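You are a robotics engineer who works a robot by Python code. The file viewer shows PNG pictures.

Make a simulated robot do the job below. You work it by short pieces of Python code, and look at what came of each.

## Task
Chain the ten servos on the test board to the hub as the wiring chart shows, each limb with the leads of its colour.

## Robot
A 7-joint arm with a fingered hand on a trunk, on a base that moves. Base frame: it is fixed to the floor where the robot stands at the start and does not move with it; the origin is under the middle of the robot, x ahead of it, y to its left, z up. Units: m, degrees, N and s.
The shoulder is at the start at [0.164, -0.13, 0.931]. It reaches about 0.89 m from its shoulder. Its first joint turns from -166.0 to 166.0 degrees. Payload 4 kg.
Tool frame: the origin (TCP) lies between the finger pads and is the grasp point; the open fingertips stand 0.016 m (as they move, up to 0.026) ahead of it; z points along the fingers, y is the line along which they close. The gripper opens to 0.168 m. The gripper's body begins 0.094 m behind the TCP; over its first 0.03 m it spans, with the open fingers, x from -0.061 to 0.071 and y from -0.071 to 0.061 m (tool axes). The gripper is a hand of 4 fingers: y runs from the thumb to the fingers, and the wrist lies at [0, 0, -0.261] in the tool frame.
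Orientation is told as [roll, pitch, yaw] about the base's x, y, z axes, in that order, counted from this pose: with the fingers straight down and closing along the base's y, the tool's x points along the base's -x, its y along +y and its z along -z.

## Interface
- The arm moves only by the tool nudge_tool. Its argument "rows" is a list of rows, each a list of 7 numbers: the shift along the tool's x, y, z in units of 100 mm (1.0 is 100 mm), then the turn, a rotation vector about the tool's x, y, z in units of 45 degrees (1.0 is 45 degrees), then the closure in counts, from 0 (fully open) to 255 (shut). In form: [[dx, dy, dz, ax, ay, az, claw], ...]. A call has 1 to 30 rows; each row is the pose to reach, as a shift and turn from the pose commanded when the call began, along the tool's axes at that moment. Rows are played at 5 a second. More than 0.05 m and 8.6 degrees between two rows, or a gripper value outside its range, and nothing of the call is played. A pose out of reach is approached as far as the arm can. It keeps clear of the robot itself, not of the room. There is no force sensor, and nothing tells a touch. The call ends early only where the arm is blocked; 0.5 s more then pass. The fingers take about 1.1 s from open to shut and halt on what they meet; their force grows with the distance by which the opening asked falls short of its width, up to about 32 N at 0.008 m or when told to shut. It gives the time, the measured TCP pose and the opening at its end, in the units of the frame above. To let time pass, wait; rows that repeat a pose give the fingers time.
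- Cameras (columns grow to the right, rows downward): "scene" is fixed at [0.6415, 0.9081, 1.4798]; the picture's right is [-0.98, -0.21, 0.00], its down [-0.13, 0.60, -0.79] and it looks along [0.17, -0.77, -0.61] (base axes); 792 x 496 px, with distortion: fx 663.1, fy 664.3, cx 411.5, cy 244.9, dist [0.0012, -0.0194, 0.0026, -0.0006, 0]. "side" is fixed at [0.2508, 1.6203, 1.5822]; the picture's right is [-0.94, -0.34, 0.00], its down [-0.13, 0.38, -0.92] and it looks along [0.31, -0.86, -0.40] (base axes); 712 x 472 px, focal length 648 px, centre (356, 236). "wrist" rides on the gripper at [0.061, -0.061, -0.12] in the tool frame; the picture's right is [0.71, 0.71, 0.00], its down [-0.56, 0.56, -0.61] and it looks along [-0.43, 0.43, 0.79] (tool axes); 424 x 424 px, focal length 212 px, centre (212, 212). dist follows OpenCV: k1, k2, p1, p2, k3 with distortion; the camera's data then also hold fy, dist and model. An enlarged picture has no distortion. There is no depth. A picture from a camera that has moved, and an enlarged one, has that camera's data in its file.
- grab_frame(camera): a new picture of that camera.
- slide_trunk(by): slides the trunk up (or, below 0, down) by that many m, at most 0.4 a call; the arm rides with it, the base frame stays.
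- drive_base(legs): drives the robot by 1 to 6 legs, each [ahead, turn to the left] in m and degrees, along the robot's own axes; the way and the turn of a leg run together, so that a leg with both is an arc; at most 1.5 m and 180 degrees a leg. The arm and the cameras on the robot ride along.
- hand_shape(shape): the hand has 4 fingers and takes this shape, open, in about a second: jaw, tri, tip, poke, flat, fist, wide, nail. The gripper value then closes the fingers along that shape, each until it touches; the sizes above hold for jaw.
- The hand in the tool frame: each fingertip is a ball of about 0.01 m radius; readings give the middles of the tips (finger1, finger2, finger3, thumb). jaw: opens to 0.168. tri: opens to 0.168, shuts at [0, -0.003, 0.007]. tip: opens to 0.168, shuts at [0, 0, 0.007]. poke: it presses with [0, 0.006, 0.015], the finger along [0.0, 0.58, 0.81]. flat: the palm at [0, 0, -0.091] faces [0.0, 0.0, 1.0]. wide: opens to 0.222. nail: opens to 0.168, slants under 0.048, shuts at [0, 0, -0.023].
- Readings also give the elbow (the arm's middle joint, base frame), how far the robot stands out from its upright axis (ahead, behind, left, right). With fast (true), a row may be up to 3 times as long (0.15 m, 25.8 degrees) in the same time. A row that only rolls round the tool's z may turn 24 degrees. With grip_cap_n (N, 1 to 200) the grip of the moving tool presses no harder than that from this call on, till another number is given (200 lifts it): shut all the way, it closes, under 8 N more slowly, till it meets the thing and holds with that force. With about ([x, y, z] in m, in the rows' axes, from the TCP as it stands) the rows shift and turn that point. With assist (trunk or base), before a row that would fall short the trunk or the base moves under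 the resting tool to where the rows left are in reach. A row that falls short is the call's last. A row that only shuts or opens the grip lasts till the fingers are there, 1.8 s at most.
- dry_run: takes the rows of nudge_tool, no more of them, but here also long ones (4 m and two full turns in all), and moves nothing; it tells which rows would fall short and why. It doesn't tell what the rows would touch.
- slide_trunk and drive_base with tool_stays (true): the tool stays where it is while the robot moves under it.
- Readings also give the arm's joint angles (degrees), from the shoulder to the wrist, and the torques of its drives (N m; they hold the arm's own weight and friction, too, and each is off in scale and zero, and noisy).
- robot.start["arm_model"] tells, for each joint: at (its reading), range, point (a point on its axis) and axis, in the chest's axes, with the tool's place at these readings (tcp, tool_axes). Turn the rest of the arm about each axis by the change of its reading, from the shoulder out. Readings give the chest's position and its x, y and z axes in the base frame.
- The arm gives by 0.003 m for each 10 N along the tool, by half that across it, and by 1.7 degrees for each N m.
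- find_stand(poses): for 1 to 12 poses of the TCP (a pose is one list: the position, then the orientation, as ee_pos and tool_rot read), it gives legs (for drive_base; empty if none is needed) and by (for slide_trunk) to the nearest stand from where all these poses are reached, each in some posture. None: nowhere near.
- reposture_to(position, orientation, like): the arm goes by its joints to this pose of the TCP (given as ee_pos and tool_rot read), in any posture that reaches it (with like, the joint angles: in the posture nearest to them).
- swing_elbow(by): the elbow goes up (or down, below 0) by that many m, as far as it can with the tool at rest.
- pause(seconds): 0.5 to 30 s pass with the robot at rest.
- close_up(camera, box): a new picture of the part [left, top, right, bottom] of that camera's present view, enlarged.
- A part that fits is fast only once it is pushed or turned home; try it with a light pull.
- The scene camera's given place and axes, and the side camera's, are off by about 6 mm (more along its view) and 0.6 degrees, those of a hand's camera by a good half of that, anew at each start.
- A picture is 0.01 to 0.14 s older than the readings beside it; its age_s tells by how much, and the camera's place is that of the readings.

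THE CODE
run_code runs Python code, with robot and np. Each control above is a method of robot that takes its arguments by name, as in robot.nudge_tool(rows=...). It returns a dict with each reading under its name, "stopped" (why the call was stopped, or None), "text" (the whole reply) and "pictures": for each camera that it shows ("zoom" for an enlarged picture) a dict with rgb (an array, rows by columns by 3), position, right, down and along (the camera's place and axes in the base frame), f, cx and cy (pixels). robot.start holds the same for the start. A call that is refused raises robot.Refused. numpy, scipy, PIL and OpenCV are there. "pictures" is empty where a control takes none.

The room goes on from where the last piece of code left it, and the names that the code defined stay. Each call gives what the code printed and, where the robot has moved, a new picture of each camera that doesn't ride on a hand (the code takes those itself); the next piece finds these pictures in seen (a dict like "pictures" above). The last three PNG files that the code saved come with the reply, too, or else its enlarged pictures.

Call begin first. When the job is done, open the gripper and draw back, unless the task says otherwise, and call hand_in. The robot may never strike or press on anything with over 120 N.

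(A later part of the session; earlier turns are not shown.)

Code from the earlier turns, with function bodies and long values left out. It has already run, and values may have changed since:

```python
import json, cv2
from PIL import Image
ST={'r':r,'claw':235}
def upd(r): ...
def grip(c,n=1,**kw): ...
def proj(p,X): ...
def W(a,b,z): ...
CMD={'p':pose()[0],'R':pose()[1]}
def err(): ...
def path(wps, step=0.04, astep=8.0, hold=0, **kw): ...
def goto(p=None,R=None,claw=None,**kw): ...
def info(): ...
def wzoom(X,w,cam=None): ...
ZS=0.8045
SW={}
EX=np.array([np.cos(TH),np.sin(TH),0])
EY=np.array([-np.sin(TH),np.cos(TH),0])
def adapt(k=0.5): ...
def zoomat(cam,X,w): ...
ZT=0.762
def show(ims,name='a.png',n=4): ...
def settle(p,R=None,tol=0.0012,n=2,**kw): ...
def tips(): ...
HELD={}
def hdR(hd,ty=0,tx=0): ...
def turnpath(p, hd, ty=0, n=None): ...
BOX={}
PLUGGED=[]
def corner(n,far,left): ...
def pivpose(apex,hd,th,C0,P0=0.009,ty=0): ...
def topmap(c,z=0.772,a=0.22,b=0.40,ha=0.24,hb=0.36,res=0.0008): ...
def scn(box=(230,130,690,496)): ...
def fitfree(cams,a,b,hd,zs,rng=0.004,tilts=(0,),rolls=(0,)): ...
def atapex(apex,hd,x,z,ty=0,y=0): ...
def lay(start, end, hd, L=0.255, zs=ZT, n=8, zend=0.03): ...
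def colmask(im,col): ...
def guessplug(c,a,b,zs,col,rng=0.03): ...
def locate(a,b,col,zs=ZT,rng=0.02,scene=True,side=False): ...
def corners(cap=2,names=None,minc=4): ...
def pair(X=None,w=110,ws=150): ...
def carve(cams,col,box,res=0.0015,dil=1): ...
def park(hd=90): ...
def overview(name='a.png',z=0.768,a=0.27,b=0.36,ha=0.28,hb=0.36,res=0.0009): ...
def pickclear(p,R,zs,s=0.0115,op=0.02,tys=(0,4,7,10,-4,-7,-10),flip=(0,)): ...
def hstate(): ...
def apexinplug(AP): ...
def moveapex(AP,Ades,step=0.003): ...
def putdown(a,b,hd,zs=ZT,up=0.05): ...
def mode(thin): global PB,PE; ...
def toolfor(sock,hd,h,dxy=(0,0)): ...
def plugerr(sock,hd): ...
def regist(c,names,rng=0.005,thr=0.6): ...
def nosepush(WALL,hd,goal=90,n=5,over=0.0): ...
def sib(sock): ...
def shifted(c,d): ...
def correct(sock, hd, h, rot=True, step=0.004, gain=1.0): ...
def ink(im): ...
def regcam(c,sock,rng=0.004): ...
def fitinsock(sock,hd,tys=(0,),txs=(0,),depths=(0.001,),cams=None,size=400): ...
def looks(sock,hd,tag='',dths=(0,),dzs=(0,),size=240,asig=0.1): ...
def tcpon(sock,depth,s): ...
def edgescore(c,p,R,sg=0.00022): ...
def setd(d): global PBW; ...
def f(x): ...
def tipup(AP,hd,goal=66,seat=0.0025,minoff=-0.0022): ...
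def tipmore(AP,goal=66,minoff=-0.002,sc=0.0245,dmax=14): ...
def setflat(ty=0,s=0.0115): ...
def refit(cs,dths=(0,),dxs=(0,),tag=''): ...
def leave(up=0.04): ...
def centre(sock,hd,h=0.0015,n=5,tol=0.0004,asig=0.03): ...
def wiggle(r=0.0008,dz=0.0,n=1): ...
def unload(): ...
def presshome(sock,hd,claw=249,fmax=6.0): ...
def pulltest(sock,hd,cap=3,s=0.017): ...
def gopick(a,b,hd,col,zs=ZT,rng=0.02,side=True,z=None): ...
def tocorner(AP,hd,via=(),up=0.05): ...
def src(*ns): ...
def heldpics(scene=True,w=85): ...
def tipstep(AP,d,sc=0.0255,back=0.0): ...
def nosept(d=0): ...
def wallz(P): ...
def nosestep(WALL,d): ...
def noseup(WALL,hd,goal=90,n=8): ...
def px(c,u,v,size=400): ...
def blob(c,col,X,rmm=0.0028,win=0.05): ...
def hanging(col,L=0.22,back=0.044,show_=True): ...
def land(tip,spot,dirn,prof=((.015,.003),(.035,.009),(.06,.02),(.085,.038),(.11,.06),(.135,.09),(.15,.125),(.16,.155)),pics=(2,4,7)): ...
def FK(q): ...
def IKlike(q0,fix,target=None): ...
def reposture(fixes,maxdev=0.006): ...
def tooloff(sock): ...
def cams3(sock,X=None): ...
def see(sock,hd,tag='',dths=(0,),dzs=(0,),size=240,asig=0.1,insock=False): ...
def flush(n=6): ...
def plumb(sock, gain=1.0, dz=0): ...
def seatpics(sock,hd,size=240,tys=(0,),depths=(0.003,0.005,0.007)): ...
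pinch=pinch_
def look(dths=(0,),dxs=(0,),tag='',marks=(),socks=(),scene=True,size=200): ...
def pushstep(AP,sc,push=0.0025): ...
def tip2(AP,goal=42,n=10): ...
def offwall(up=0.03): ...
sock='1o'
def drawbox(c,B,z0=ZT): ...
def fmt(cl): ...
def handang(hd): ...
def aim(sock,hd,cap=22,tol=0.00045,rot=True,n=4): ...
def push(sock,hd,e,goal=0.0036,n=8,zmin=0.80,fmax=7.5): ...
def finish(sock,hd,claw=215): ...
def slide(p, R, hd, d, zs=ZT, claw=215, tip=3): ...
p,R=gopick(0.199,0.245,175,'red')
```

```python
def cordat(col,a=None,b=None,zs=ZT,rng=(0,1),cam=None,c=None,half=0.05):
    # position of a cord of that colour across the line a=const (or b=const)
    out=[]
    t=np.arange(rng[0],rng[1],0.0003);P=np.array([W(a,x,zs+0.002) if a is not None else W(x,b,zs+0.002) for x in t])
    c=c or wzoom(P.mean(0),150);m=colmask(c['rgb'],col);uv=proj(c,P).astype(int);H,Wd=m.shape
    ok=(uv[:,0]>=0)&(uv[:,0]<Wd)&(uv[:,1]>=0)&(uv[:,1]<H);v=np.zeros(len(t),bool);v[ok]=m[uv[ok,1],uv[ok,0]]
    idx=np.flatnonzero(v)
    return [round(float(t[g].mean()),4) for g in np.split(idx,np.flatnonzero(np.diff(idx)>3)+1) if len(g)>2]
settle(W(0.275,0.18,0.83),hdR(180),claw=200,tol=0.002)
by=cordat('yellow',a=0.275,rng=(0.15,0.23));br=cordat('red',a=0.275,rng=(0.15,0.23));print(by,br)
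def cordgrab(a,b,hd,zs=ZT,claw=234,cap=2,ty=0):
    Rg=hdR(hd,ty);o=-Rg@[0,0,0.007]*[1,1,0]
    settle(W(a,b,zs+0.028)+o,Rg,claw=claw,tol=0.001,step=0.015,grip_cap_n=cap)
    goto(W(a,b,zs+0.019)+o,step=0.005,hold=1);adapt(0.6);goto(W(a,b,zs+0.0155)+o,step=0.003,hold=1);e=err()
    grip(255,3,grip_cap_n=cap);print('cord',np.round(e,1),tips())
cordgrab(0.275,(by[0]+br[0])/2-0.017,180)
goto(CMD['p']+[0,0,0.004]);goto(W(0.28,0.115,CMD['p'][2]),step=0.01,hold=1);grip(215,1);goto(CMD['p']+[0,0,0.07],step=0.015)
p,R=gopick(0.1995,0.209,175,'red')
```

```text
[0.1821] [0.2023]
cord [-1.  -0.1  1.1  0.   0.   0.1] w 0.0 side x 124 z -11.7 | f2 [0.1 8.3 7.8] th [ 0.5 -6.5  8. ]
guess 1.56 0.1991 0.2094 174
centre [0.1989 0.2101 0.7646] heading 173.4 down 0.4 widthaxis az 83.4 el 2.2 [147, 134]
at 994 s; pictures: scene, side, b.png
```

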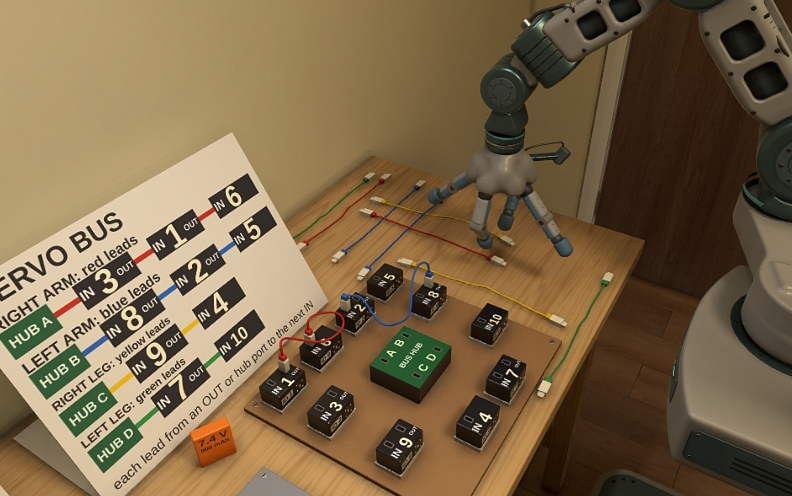

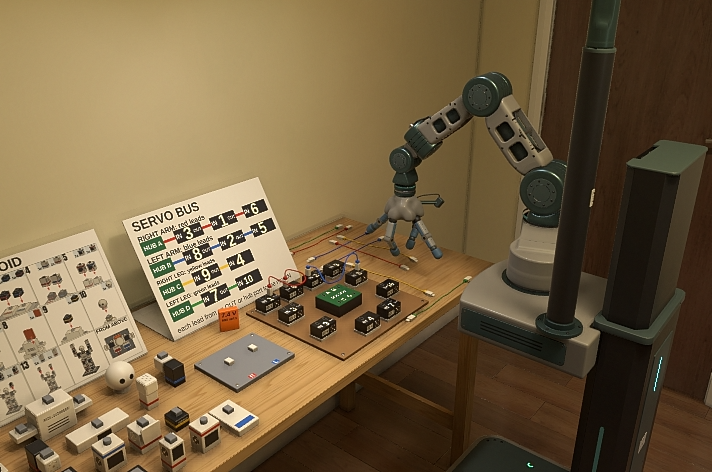

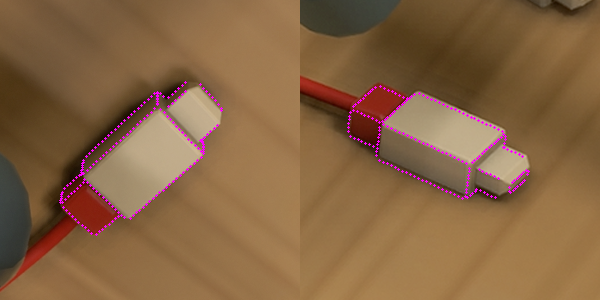

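```python
pinch(p,R,s=0.0135,cap=1,opening=222);ST['cap']=1
AP=corner('s10',0,1);hd=138
path([(W(0.22,0.21,0.86),None,None),(W(0.27,0.22,0.95),None,None)],step=0.015);print(tips())
path(turnpath(W(0.13,0.31,0.97),155),step=0.015);print(tips())
path(turnpath(W(0.10,0.40,0.93),138),step=0.015);print(tips())
def overcorner(AP,hd,reg,s):
    ST['reg']=reg;setflat(0,s)
    path(turnpath(atapex(AP,hd,-0.004,0.04)[0],hd),step=0.015)
    settle(*atapex(AP,hd,-0.004,0.0235),tol=0.001,step=0.008)
    look((0,10,-10),(0,0.002,-0.002),tag='over',marks=[AP])
    if HELD['q'][0]<55: raise RuntimeError('plug not seen')
try:
    overcorner(AP,hd,'10i',0.0135);tip2(AP)
finally: flush(9)
info()
```

```text
{'rear': (15.8, 'table'), 'front': (15.8, 'table')}
pinch [-0.8  0.4  2.1 -0.1 -0.  -0.1] contact z 0.7779 w 10.5 side x 121 z -10.3 | f2 [-0.6 15.3  7.1] th [  0. -15.   6.]
lifted w 10.1 side x 121 z -10.3 | f2 [-0.6 15.3  7.1] th [ -0.1 -14.6   6.6]
w 9.9 side x 121 z -10.3 | f2 [-0.6 15.3  7.1] th [ -0.1 -14.6   6.6]
w 0.0 side x 122 z -11.9 | f2 [0.  8.5 7.4] th [ 0.2 -7.4  7.3]
w 0.0 side x 122 z -11.9 | f2 [0.  8.5 7.4] th [ 0.2 -7.4  7.3]
over piv 7 s 12.9 off 6.2 lean 3 tw -1 y 0.6 [10, 34, 16] w 0.0  apex [-12.3  -1.1 -12.4]
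Traceback (most recent call last):
  File "code155", line 13, in <module>
    overcorner(AP,hd,'10i',0.0135);tip2(AP)
    ~~~~~~~~~~^^^^^^^^^^^^^^^^^^^^
  File "code155", line 11, in overcorner
    if HELD['q'][0]<55: raise RuntimeError('plug not seen')
                        ^^^^^^^^^^^^^^^^^^^^^^^^^^^^^^^^^^^
RuntimeError: plug not seen
at 1013 s; pictures: scene, side, a.png
```

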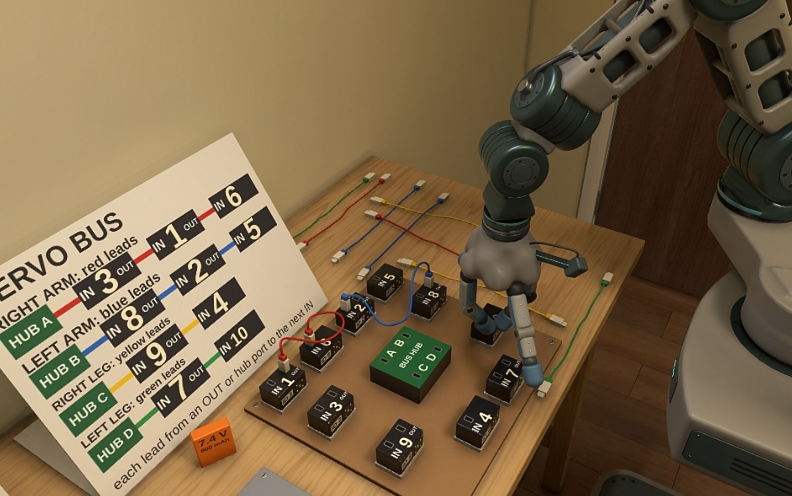

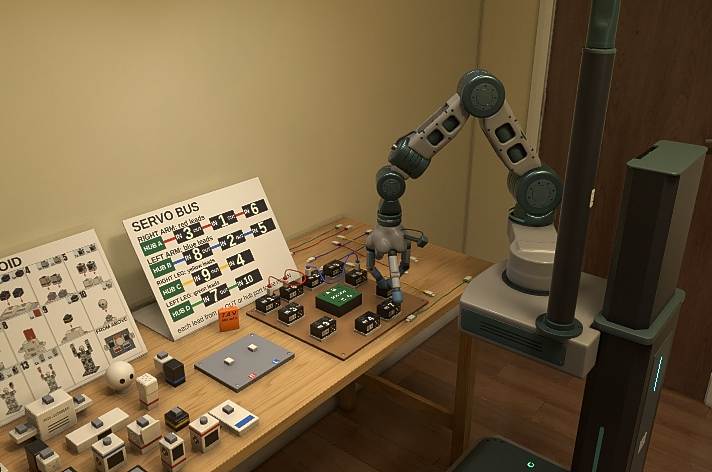

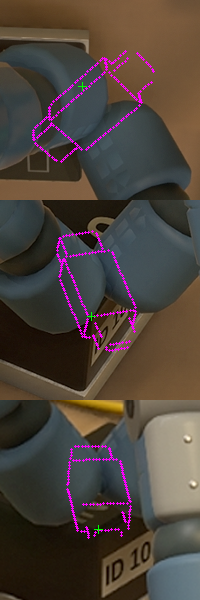

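```python
goto(CMD['p']+[0,0,0.09],step=0.02);park(90);overview('a.png',a=0.33,b=0.23,ha=0.24,hb=0.22,res=0.0006)
```

```text
at 1016 s; pictures: scene, side, a.png
```

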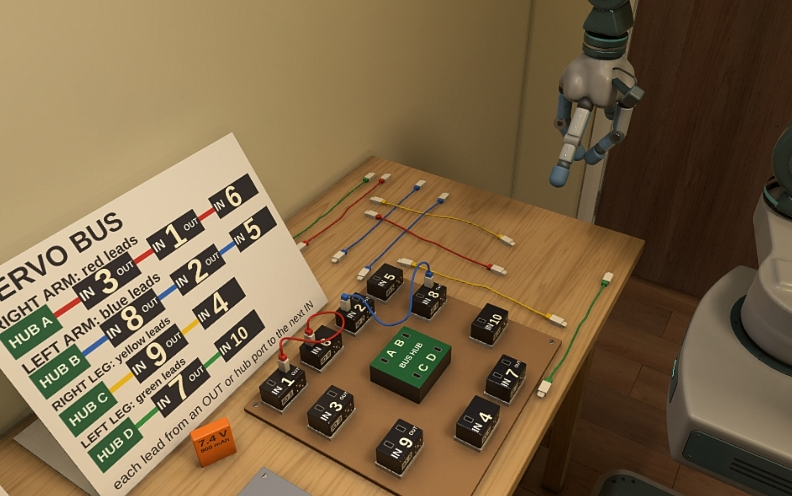

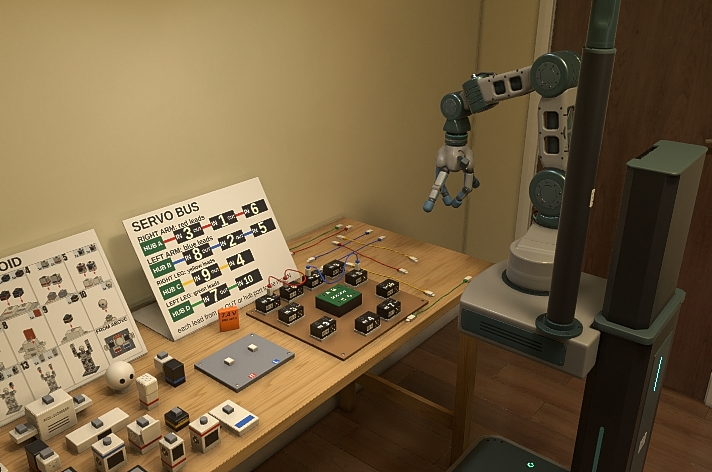

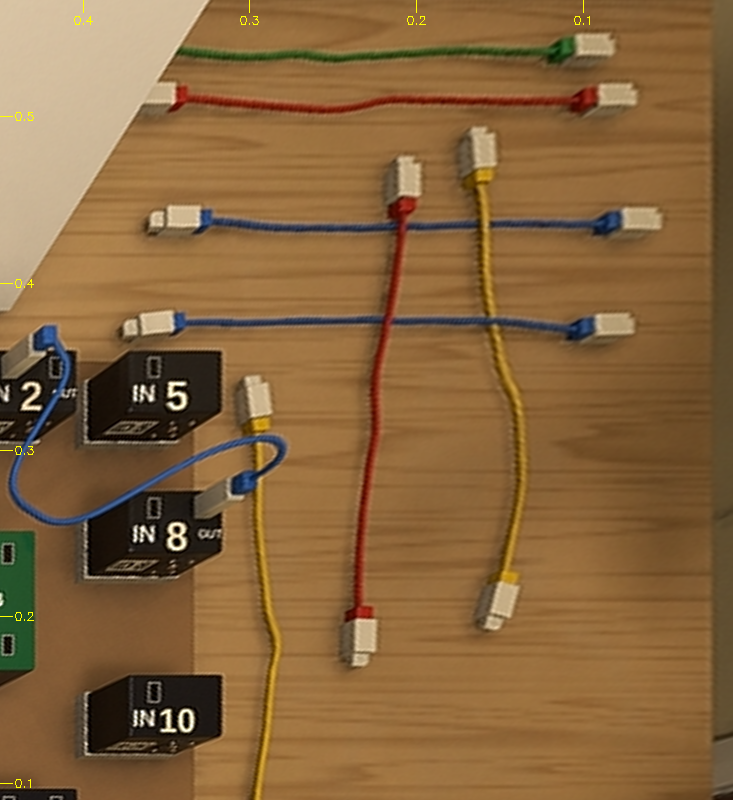

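```python
path(turnpath(W(0.40,0.21,0.87),180));settle(W(0.418,0.21,0.825),hdR(180),claw=200,tol=0.002);info()
br=cordat('red',a=0.418,rng=(0.18,0.25));print(br)
cordgrab(0.418,br[0],180,claw=228,cap=2);grip(255,2,grip_cap_n=3)
goto(CMD['p']+[0,0,0.04],step=0.01,hold=1);I=pair(w=200,ws=220)
path([(W(0.36,0.21,0.82),None,None),(W(0.285,0.22,0.81),None,None)],step=0.012,hold=1);I+=pair(w=200,ws=260)
show(I,n=4)
```

```text
t 1021.2 T [0.4178 0.2095 0.8241] err [-0.2 -0.5 -0.9 -0.  -0.  -0.2] w 0.0354 q [38.9, -37.5, 64.7, 47.9, -0.1, 67.4, -91.4]
[0.2082]
cord [-0.5  1.2 -0.9  0.1  0.  -0. ] w 21.6 side x 116 z -5.6 | f2 [ 0.3 15.2  5.3] th [  0.2 -19.8   4.6]
at 1032 s; pictures: scene, side, a.png
```

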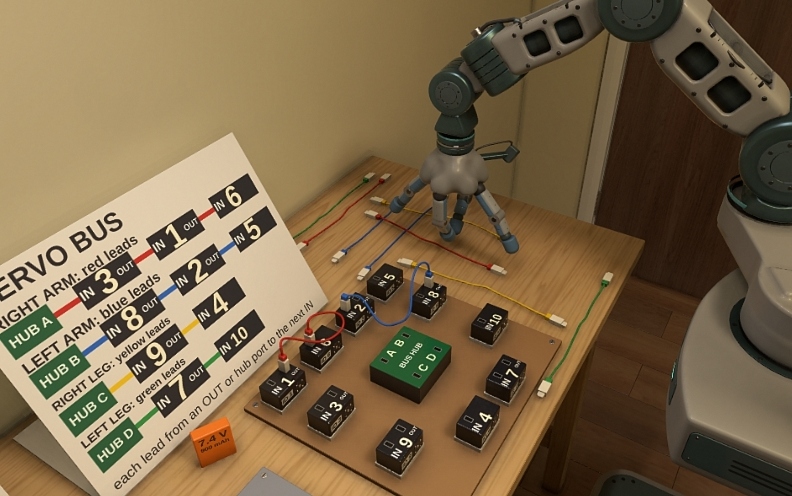

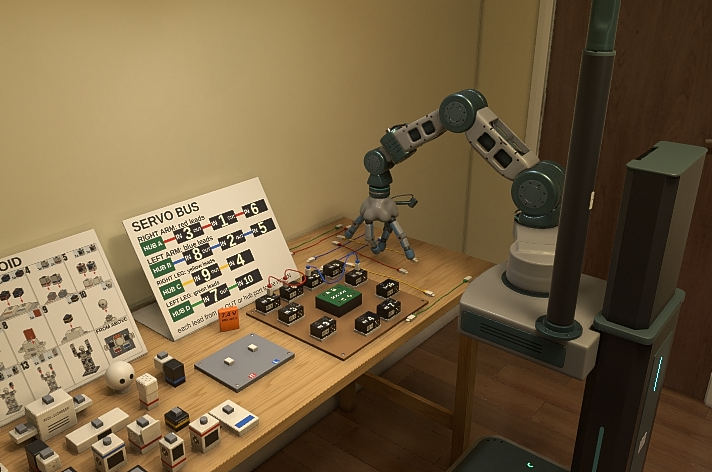

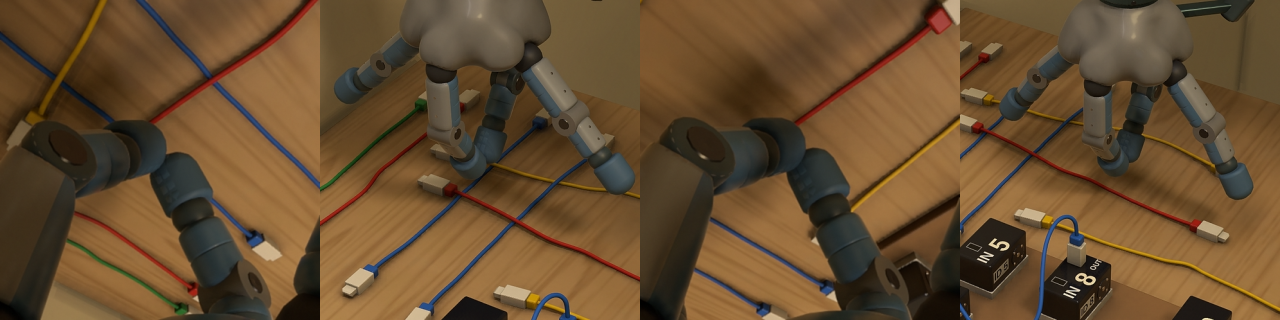

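```python
goto(CMD['p']+[0,0,0.05],claw=200,step=0.02)
c=zoomat('scene',W(0.55,0.15,ZT),200);c2=zoomat('side',W(0.55,0.15,ZT),140)
def grid(c,As,Bs,z=ZT):
    im=c['rgb'].copy()
    for a in As:
        uv=proj(c,np.array([W(a,b,z) for b in (Bs[0],Bs[-1])])).astype(int);cv2.line(im,tuple(map(int,uv[0])),tuple(map(int,uv[1])),(0,255,255),1);cv2.putText(im,'%.2f'%a,tuple(map(int,uv[0])),0,0.4,(255,255,0))
    return im
Image.fromarray(np.hstack([grid(c,(0.56,0.58,0.60),(0.03,0.3))[:472],grid(c2,(0.56,0.58,0.60),(0.03,0.3))])).save('a.png')
```

```text
at 1033 s; pictures: scene, side, a.png
```

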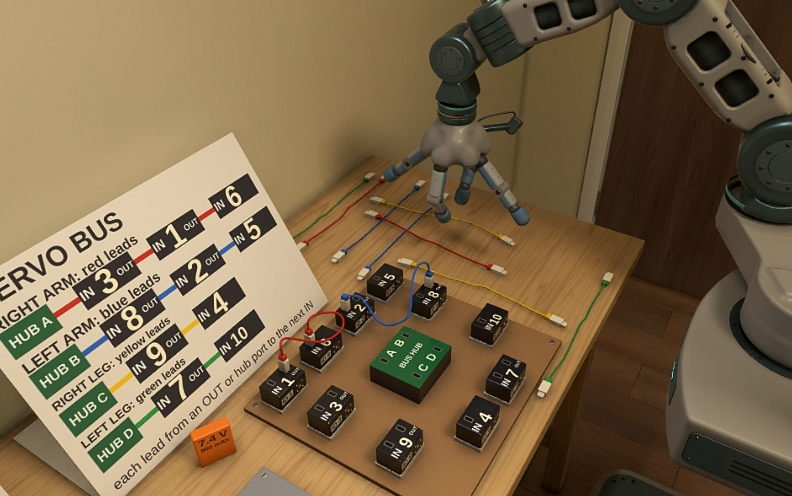

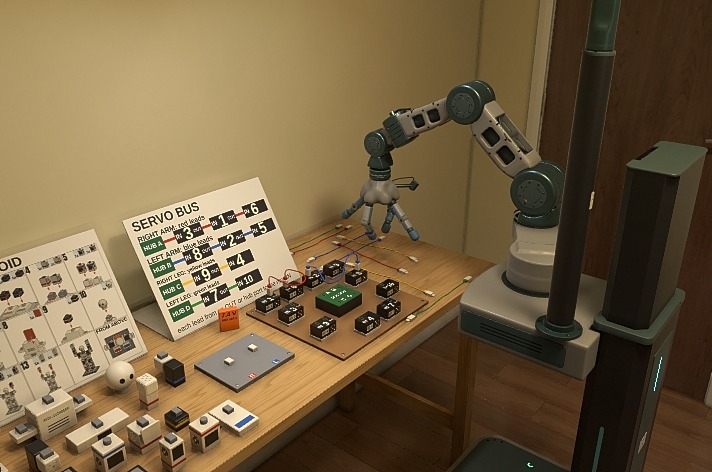

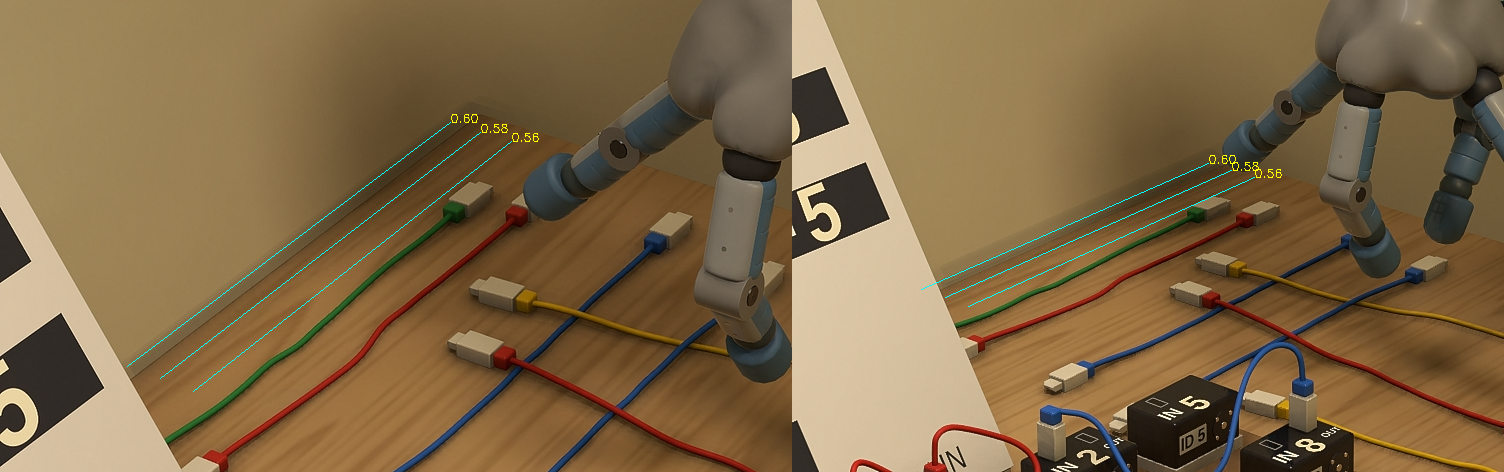

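```python
path(turnpath(W(0.44,0.207,0.86),170));settle(W(0.452,0.207,0.825),hdR(170),claw=200,tol=0.002);info()
p,R,ims=locate(0.462,0.207,'red');
h=np.degrees(np.arctan2(R[:,2]@EY,R[:,2]@EX));print(h)
pinch(p,R,s=0.013,cap=1,opening=224,dh=174);ims+=pair(w=200,ws=220)
goto(CMD['p']+[0,0,0.008]);path([(W(0.40,0.20,0.80),None,None),(W(0.33,0.205,0.795),None,None)],step=0.01,hold=1);print(tips())
ims+=pair(w=260,ws=300);show([cv2.resize(i,(300,300)) for i in ims],n=6)
```

```text
t 1035.8 T [0.4514 0.2066 0.8265] err [-0.6 -0.4  1.5  0.2  0.   0.1] w 0.0366 q [25.6, -20.7, 71.6, 33.2, 0.8, 75.2, -85.2]
guess 1.55 0.4604 0.2042 0
centre [0.4618 0.2046 0.7644] heading 0.3 down -0.0 widthaxis az -89.7 el -0.1 [114, 111]
0.29351535394097455
{'rear': (15.8, 'table'), 'front': (15.8, 'table')}
pinch [-1.   0.3  2.5  0.1  0.  -0.1] contact z 0.7783 w 12.0 side x 123 z -11.1 | f2 [ 0.1 13.9  7. ] th [  0.2 -16.4   6.1]
lifted w 11.4 side x 122 z -10.4 | f2 [ 0.1 13.9  7. ] th [  0.  -14.8   6.7]
w 11.4 side x 122 z -10.4 | f2 [ 0.1 13.9  7. ] th [  0.  -14.8   6.7]
at 1047 s; pictures: scene, side, a.png
```

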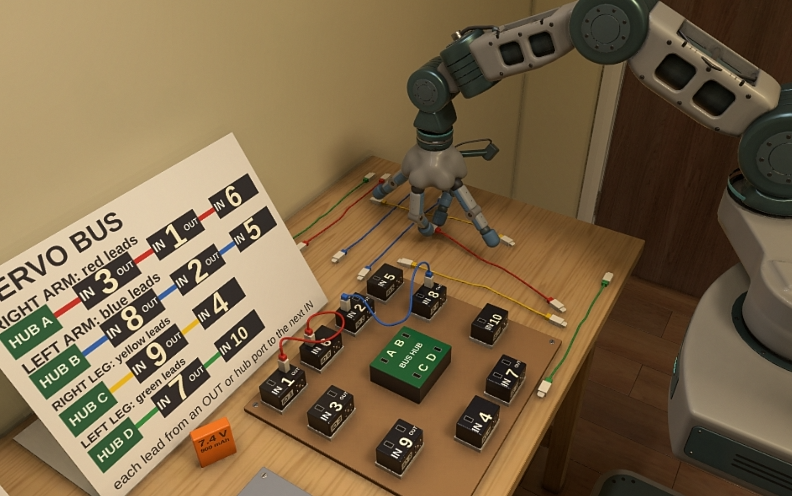

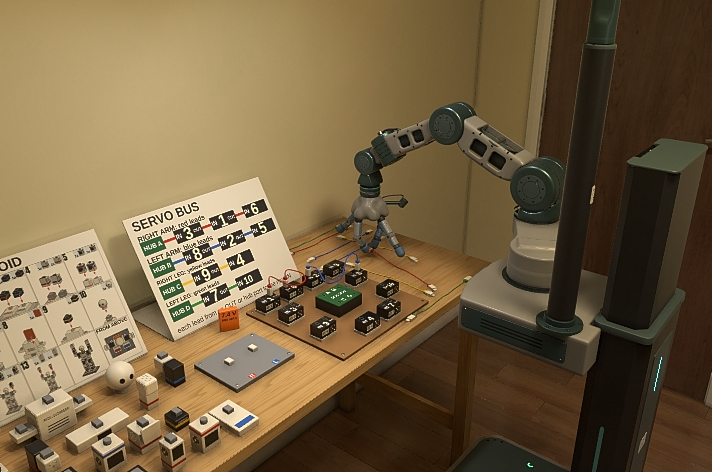

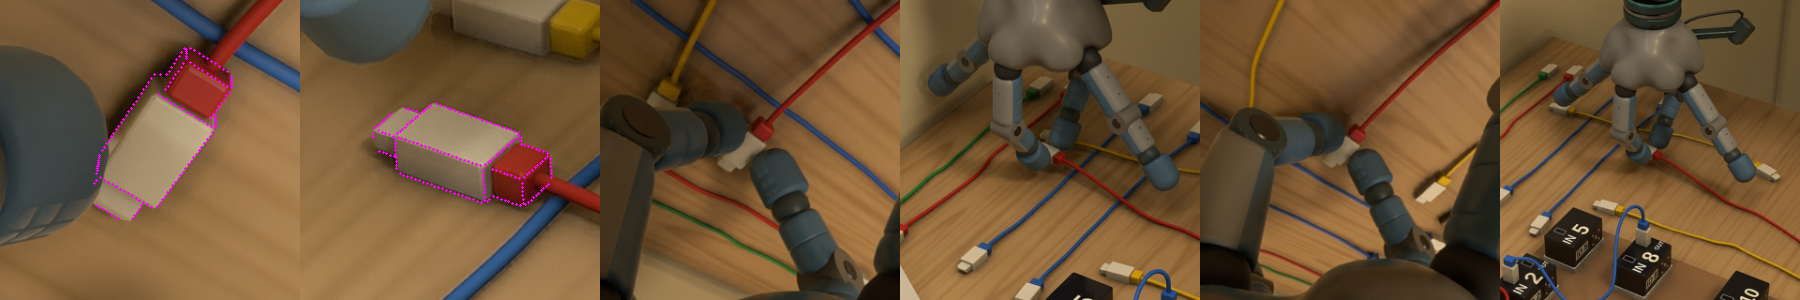

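```python
putdown(0.324,0.238,174)
park(90);overview('a.png',a=0.2,b=0.23,ha=0.22,hb=0.22,res=0.0007)
```

```text
at 1054 s; pictures: scene, side, a.png
```

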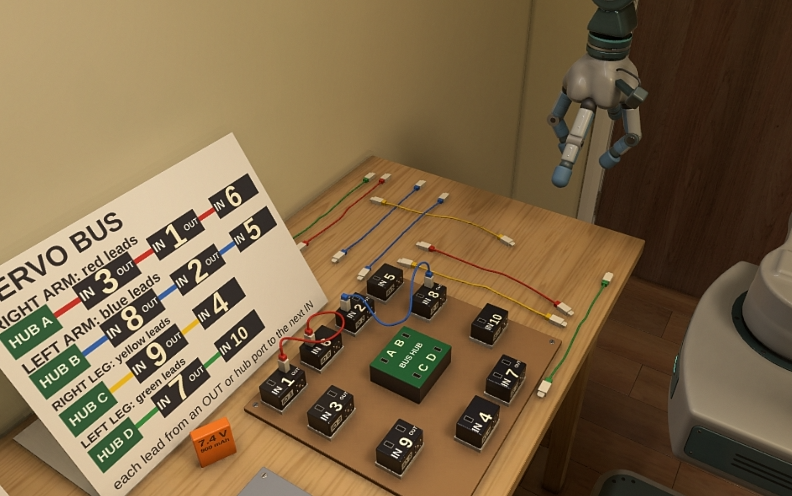

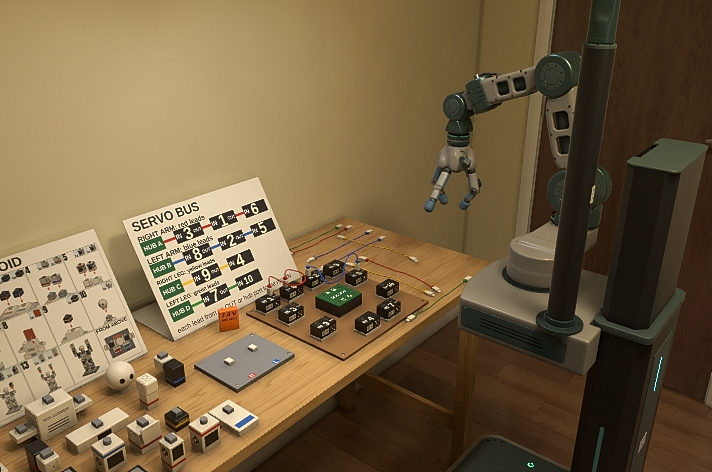

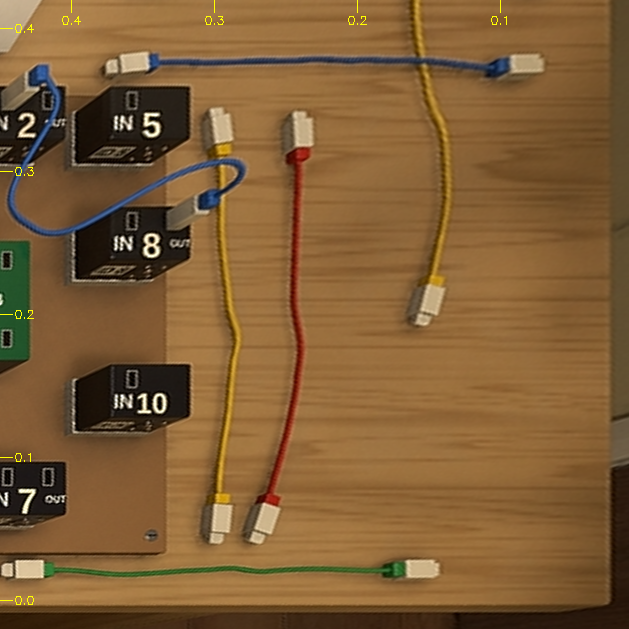

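```python
def sweep(a,b,hd,d,zs=ZT,claw=222):
    # cage a lying cord between the fingertips and draw it by d
    Rg=hdR(hd);path(turnpath(W(a,b,max(0.85,min(CMD['p'][2],0.9))),hd))
    settle(W(a,b,zs+0.028),Rg,claw=claw,tol=0.001,step=0.015,grip_cap_n=2)
    goto(W(a,b,zs+0.0168),step=0.004,hold=2);grip(248,2)
    goto(W(a+d[0],b+d[1],zs+0.0165),step=0.008,hold=1);print(np.round(err(),1),tips());grip(225,1);goto(CMD['p']+[0,0,0.05],step=0.015)
sweep(0.095,0.255,170,(0.005,-0.035))
p,R=gopick(0.06,0.232,165,'red',rng=0.025)
```

```text
[-0.4  1.6 -0.3 -0.  -0.4 -0. ] w 6.7 side x 117 z -6.1 | f2 [-0.1 10.4  4.9] th [  0.2 -10.8   6. ]
guess 1.56 0.0602 0.2442 162
centre [0.0598 0.2445 0.7648] heading 164.1 down 0.3 widthaxis az 74.1 el -1.5 [141, 142]
at 1067 s; pictures: scene, side, b.png
```

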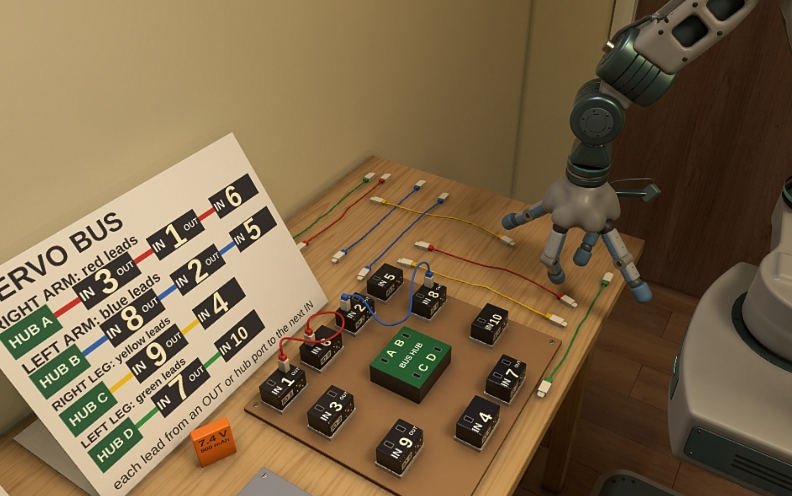

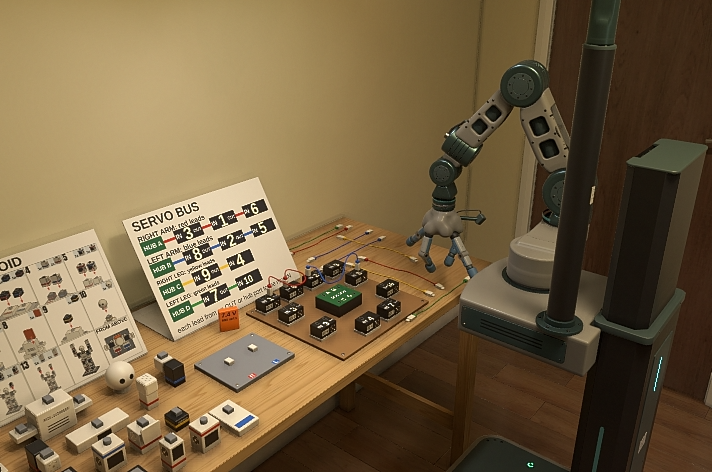

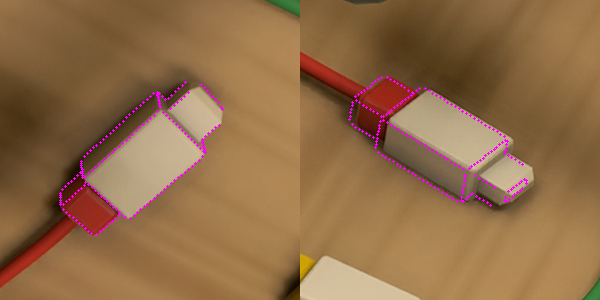

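```python
def held(): 
    if ST['r']['grip_width']<0.004: raise RuntimeError('dropped')
pinch(p,R,s=0.0135,cap=1,opening=222);ST['cap']=1
AP=corner('s10',0,1);hd=138
goto(W(0.075,0.255,0.835),step=0.012);held()
path(turnpath(W(0.093,0.33,0.838),152),step=0.012);held()
def overcorner(AP,hd,reg,s):
    ST['reg']=reg;setflat(0,s)
    path(turnpath(atapex(AP,hd,-0.004,0.033)[0],hd),step=0.012);held()
    settle(*atapex(AP,hd,-0.004,0.0235),tol=0.001,step=0.008)
    look((0,10,-10),(0,0.002,-0.002),tag='over',marks=[AP])
    if HELD['q'][0]<55: raise RuntimeError('plug not seen')
try:
    overcorner(AP,hd,'10i',0.0135);tip2(AP)
finally: flush(9)
info()
```

```text
{'rear': (15.8, 'table'), 'front': (15.8, 'table')}
pinch [ 1.2  0.3  1.9 -0.  -0.1 -0.1] contact z 0.7777 w 8.9 side x 124 z -11.7 | f2 [-0.1 14.5  7.3] th [ -0.1 -14.2   7.1]
lifted w 9.5 side x 120 z -8.6 | f2 [-0.1 14.5  7.3] th [ -0.1 -14.2   7.1]
over piv -1 s 15.6 off 7.9 lean -1 tw -0 y -0.3 [99, 114, 92] w 9.5  apex [-11.   -0.6 -19.5]
push 18 piv 8 s 16.7 off 4.8 lean -0 tw -5 y 0.4 [82, 97, 105] w 10.0  apex [ -3.6  -0.4 -17.1]
push 18 piv 9 s 16.2 off 3.5 lean -0 tw -2 y -0.5 [88, 99, 108] w 9.4  apex [ -4.3  -0.3 -17.4]
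push 26 piv 19 s 16.4 off 2.3 lean 0 tw -3 y -0.2 [99, 106, 101] w 10.2  apex [ -4.    0.9 -25.7]
push 26 piv 35 s 16.1 off 1.7 lean 1 tw -2 y -0.2 [91, 87, 90] w 10.0  apex [ -3.5   0.  -25.8]
push 26 piv 50 s 16.3 off 0.2 lean 0 tw -1 y -0.1 [80, 97, 63] w 9.0  apex [ -3.4  -0.9 -25.4]
t 1087.2 T [0.1066 0.4116 0.8048] err [ 0.1 -0.3 -0.1 -0.1  0.1 -0.1] w 0.009 q [69.4, -109.1, 36.4, 108.6, -0.2, 35.0, -8.1]
at 1087 s; pictures: scene, side, a.png
```

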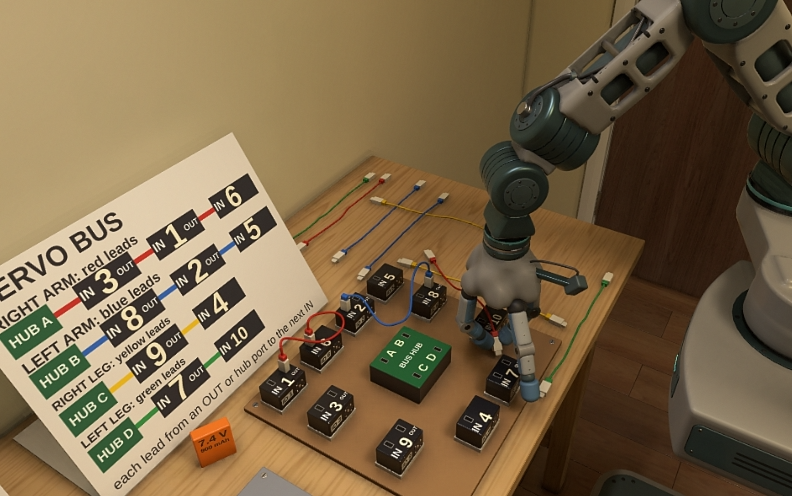

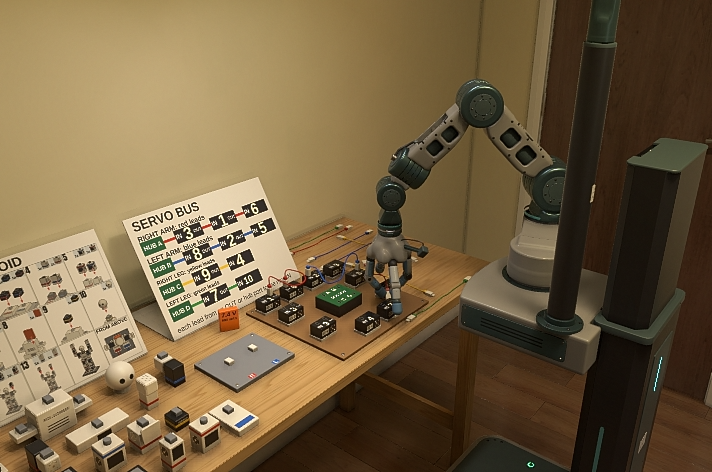

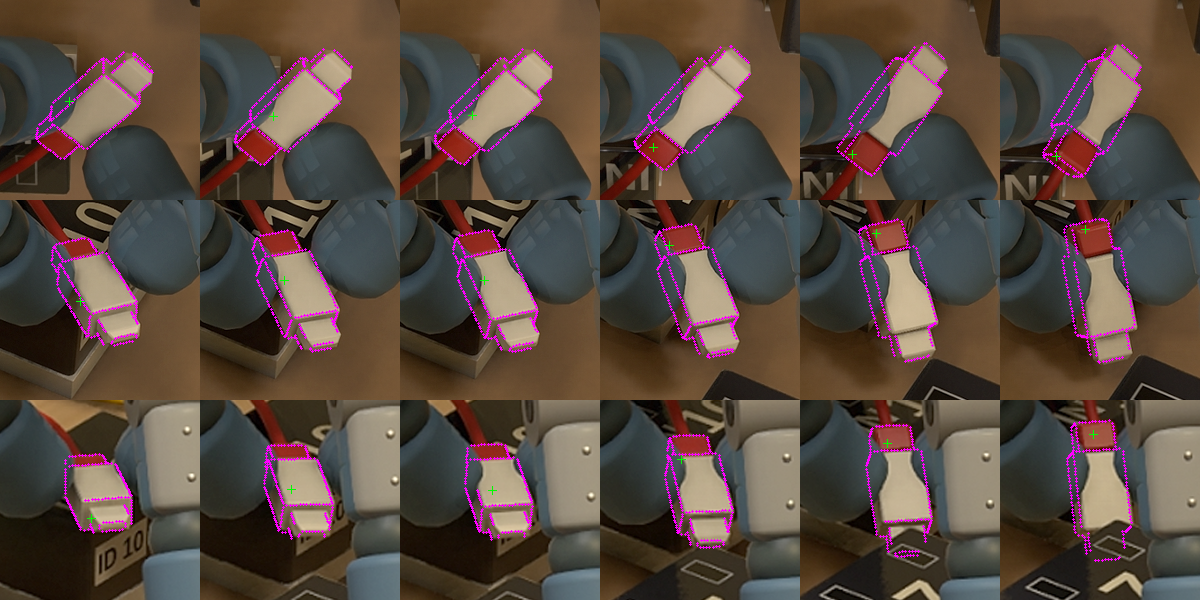

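```python
def towall(WALL,hd,reg,via=(),goal=100,z=0.85):
    for v,h in via: path(turnpath(v,h),step=0.012,astep=6)
    path(turnpath(np.r_[(WALL-hdR(hd)@[0.02,0,0])[:2],z],hd),step=0.012,astep=6,hold=1);held()
    ST['reg']=reg;look((0,-12,-24),tag='carried')
    noseup(WALL,hd,goal=goal);offwall(0.014);look((0,-8,-16),tag='after')
def noseup(WALL,hd,goal=90,n=8):
    if hstate()[0]<27: raise RuntimeError('too flat')
    P=nosept();zw=wallz(P)
    goto(atapex(WALL,hd,P[0]+0.005,zw+0.012)[0],hdR(hd),step=0.012,hold=1);ST['hd']=hd
    look((0,-8),tag='wall');P=nosept();A=HELD['Rt'].T@(WALL-HELD['pt'])
    goto(CMD['p']+HELD['Rt']@[A[0]-P[0]-0.0025,0,0],step=0.004)
    goto(CMD['p']+HELD['Rt']@[0,0,A[2]-wallz(P)],step=0.004,hold=1);look(tag='down')
    for i in range(n):
        th,s_,off=hstate()[:3]
        if th>goal-3.5 or off>0.0045 or HELD['q'][0]<35: break
        nosestep(WALL,min(14,goal-th))
try:
    leave(0.04);towall(W(0.180,BOX['hub'][2],ZS),90,'D',goal=98)
finally: flush(8)
print(tips())
```

```text
carried piv 42 s 16.3 off 0.4 lean 0 tw -3 y 0.3 [83, 100, 84] w 7.7  
wall piv 42 s 16.3 off 0.6 lean 0 tw -3 y 0.3 [82, 101, 86] w 7.7  
down piv 42 s 16.5 off 1.0 lean 0 tw -3 y 0.2 [76, 98, 70] w 7.7  
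nose piv 61 s 16.1 off 1.3 lean -1 tw -1 y 0.2 [62, 80, 68] w 7.7  
     wall [11.5 -0.4 20.4] nose [11.4 -0.4 23.8]
nose piv 76 s 15.7 off 0.6 lean -1 tw 0 y 0.7 [62, 87, 55] w 7.6  
     wall [ 6.9 -1.1 22.3] nose [ 6.8 -0.9 25.5]
nose piv 89 s 14.8 off 0.5 lean -1 tw 0 y 1.1 [40, 71, 63] w 7.6  
     wall [ 2.  -1.2 23.5] nose [ 2.3 -1.5 25.5]
nose piv 97 s 14.8 off 0.8 lean -4 tw 1 y 1.1 [37, 59, 54] w 7.6  
     wall [-2.1 -1.1 23.8] nose [-1.1 -2.3 25.5]
after piv 87 s 16.5 off 1.5 lean -2 tw 1 y 0.1 [57, 73, 60] w 7.6  
w 7.6 side x 111 z -2.7 | f2 [ 0.3 12.2  6.1] th [ -1.2 -11.6   6.1]
at 1100 s; pictures: scene, side, a.png
```

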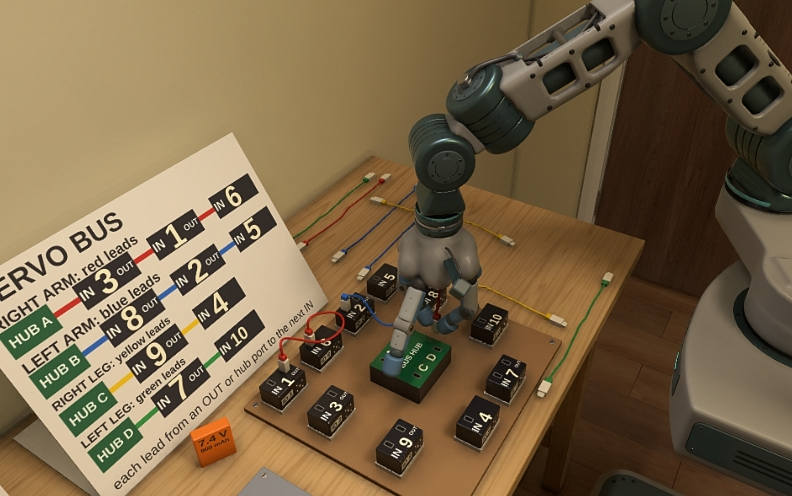

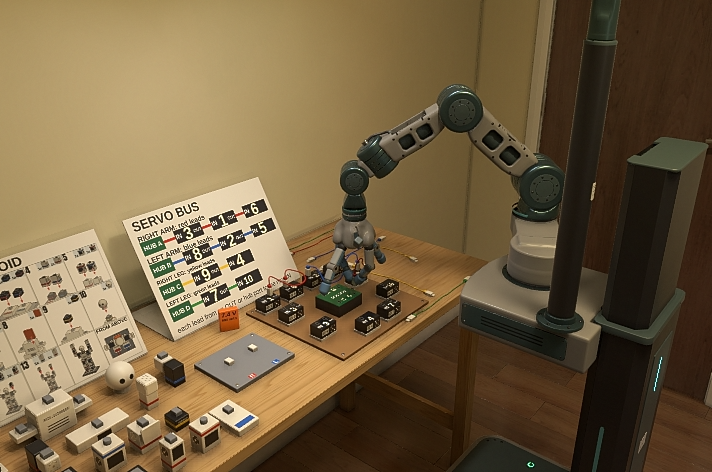

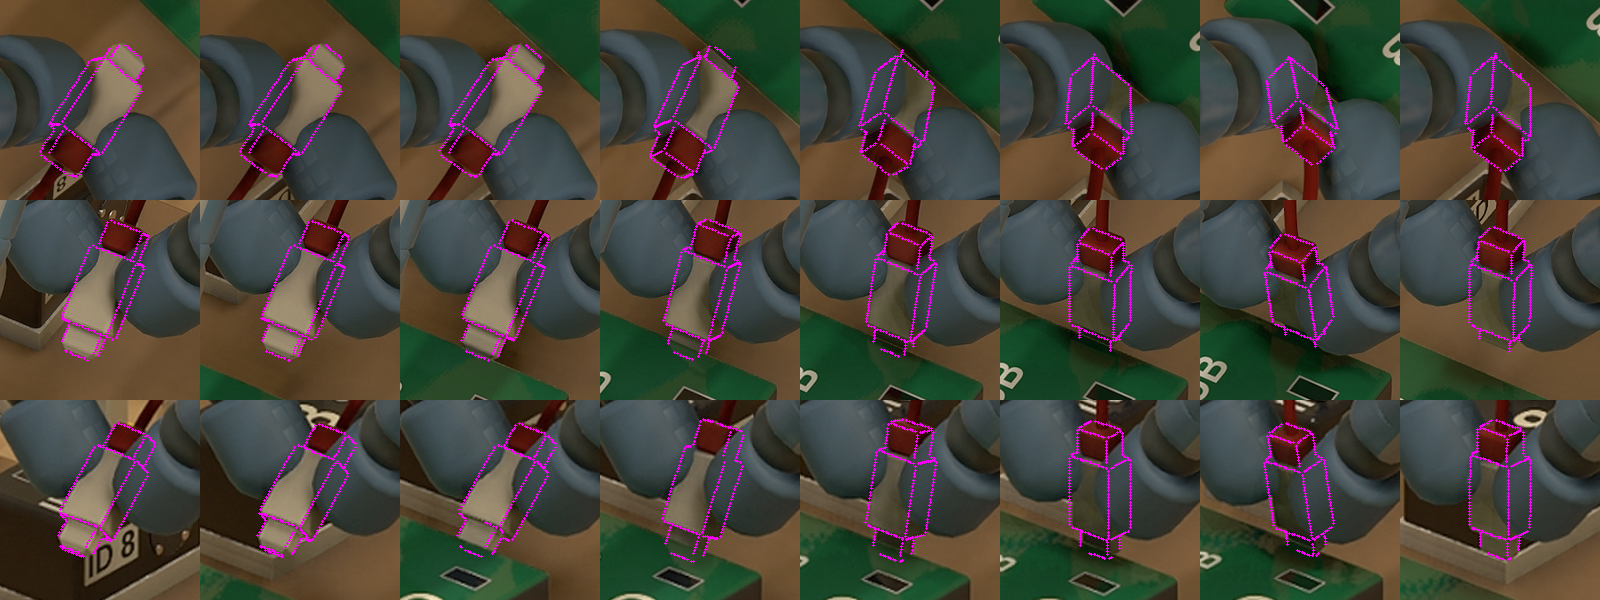

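```python
grip(255,3,grip_cap_n=8)
path([(W(0.19,0.42,0.90),None,None),(W(0.22,0.35,0.97),None,None),(W(0.25,0.32,1.03),None,None),(W(0.23,0.31,1.08),None,None)],step=0.015,hold=2);held();info()
path([(W(0.175,0.36,1.08),None,None),(W(0.175,0.535,1.06),None,None)],step=0.015,hold=8);info()
tip,h=hanging('red')
```

```text
t 1106.1 T [0.2295 0.3081 1.0781] err [-0.5 -1.9 -1.9  0.2  0.2  0. ] w 0.0075 q [60.3, -77.7, 19.8, 74.8, -2.8, 85.5, 20.5]
t 1111.5 T [0.1762 0.5343 1.06  ] err [ 1.2 -0.7  0.   0.2  0.2  0.1] w 0.0074 q [37.0, -83.5, 22.2, 73.8, -2.4, 83.9, 49.2]
boot [0.1931 0.4869 0.8696] [0.0038 0.0019 0.0031] [np.float64(5.1), np.float64(4.8), np.float64(4.5)]
hang tip [0.1912 0.4834 0.8386] rel tool [-52.  16. 221.] thin axis heading 142 [99, 107]
at 1113 s; pictures: scene, side, a.png
```

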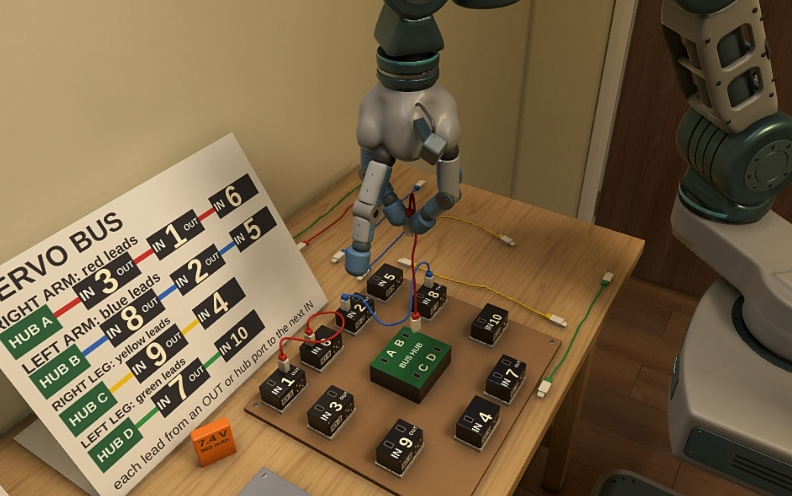

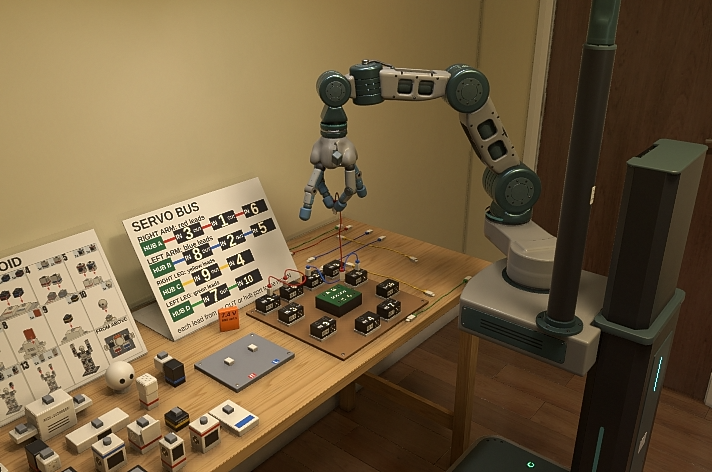

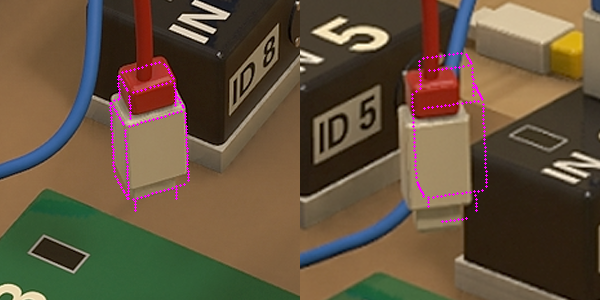

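```python
upd(robot.pause(seconds=3));tip,h=hanging('red',back=0.05,show_=False)
I=land(tip,W(0.164,0.512,ZS),-12,prof=((.015,.003),(.035,.009),(.06,.021),(.08,.04),(.095,.065),(.10,.09)),pics=(2,5))
sock='3o'
path([(W(0.25,0.585,0.915),None,None),(SW[sock]+[0,0,0.065],None,None)],step=0.01,hold=1);info()
c=zoomat('scene',W(0.21,0.53,0.82),200);I.append(cv2.resize(c['rgb'][:,147:645],(330,330)));show(I,n=3)
def fixposture(q4=45):
    q=ST['r']['joint angles']
    if abs(q[4])>4: reposture([{4:0}])
    while ST['r']['joint angles'][3]<q4-4: reposture([{4:0,3:min(q4+3,ST['r']['joint angles'][3]+14)}])
fixposture()
```

```text
boot [0.1955 0.489  0.8641] [0.0008 0.0003 0.0005] [np.float64(5.0), np.float64(4.9), np.float64(4.5)]
hang tip [0.1949 0.4893 0.8329] rel tool [-46.  20. 227.] thin axis heading 142 [131, 117]
t 1130.3 T [0.2449 0.6151 0.87  ] err [ 0.1 -0.2  0.5  0.1  0.2  0.2] w 0.0059 q [23.8, -70.3, 48.1, 69.1, -0.5, 62.9, 47.2]
at 1131 s; pictures: scene, side, a.png
```

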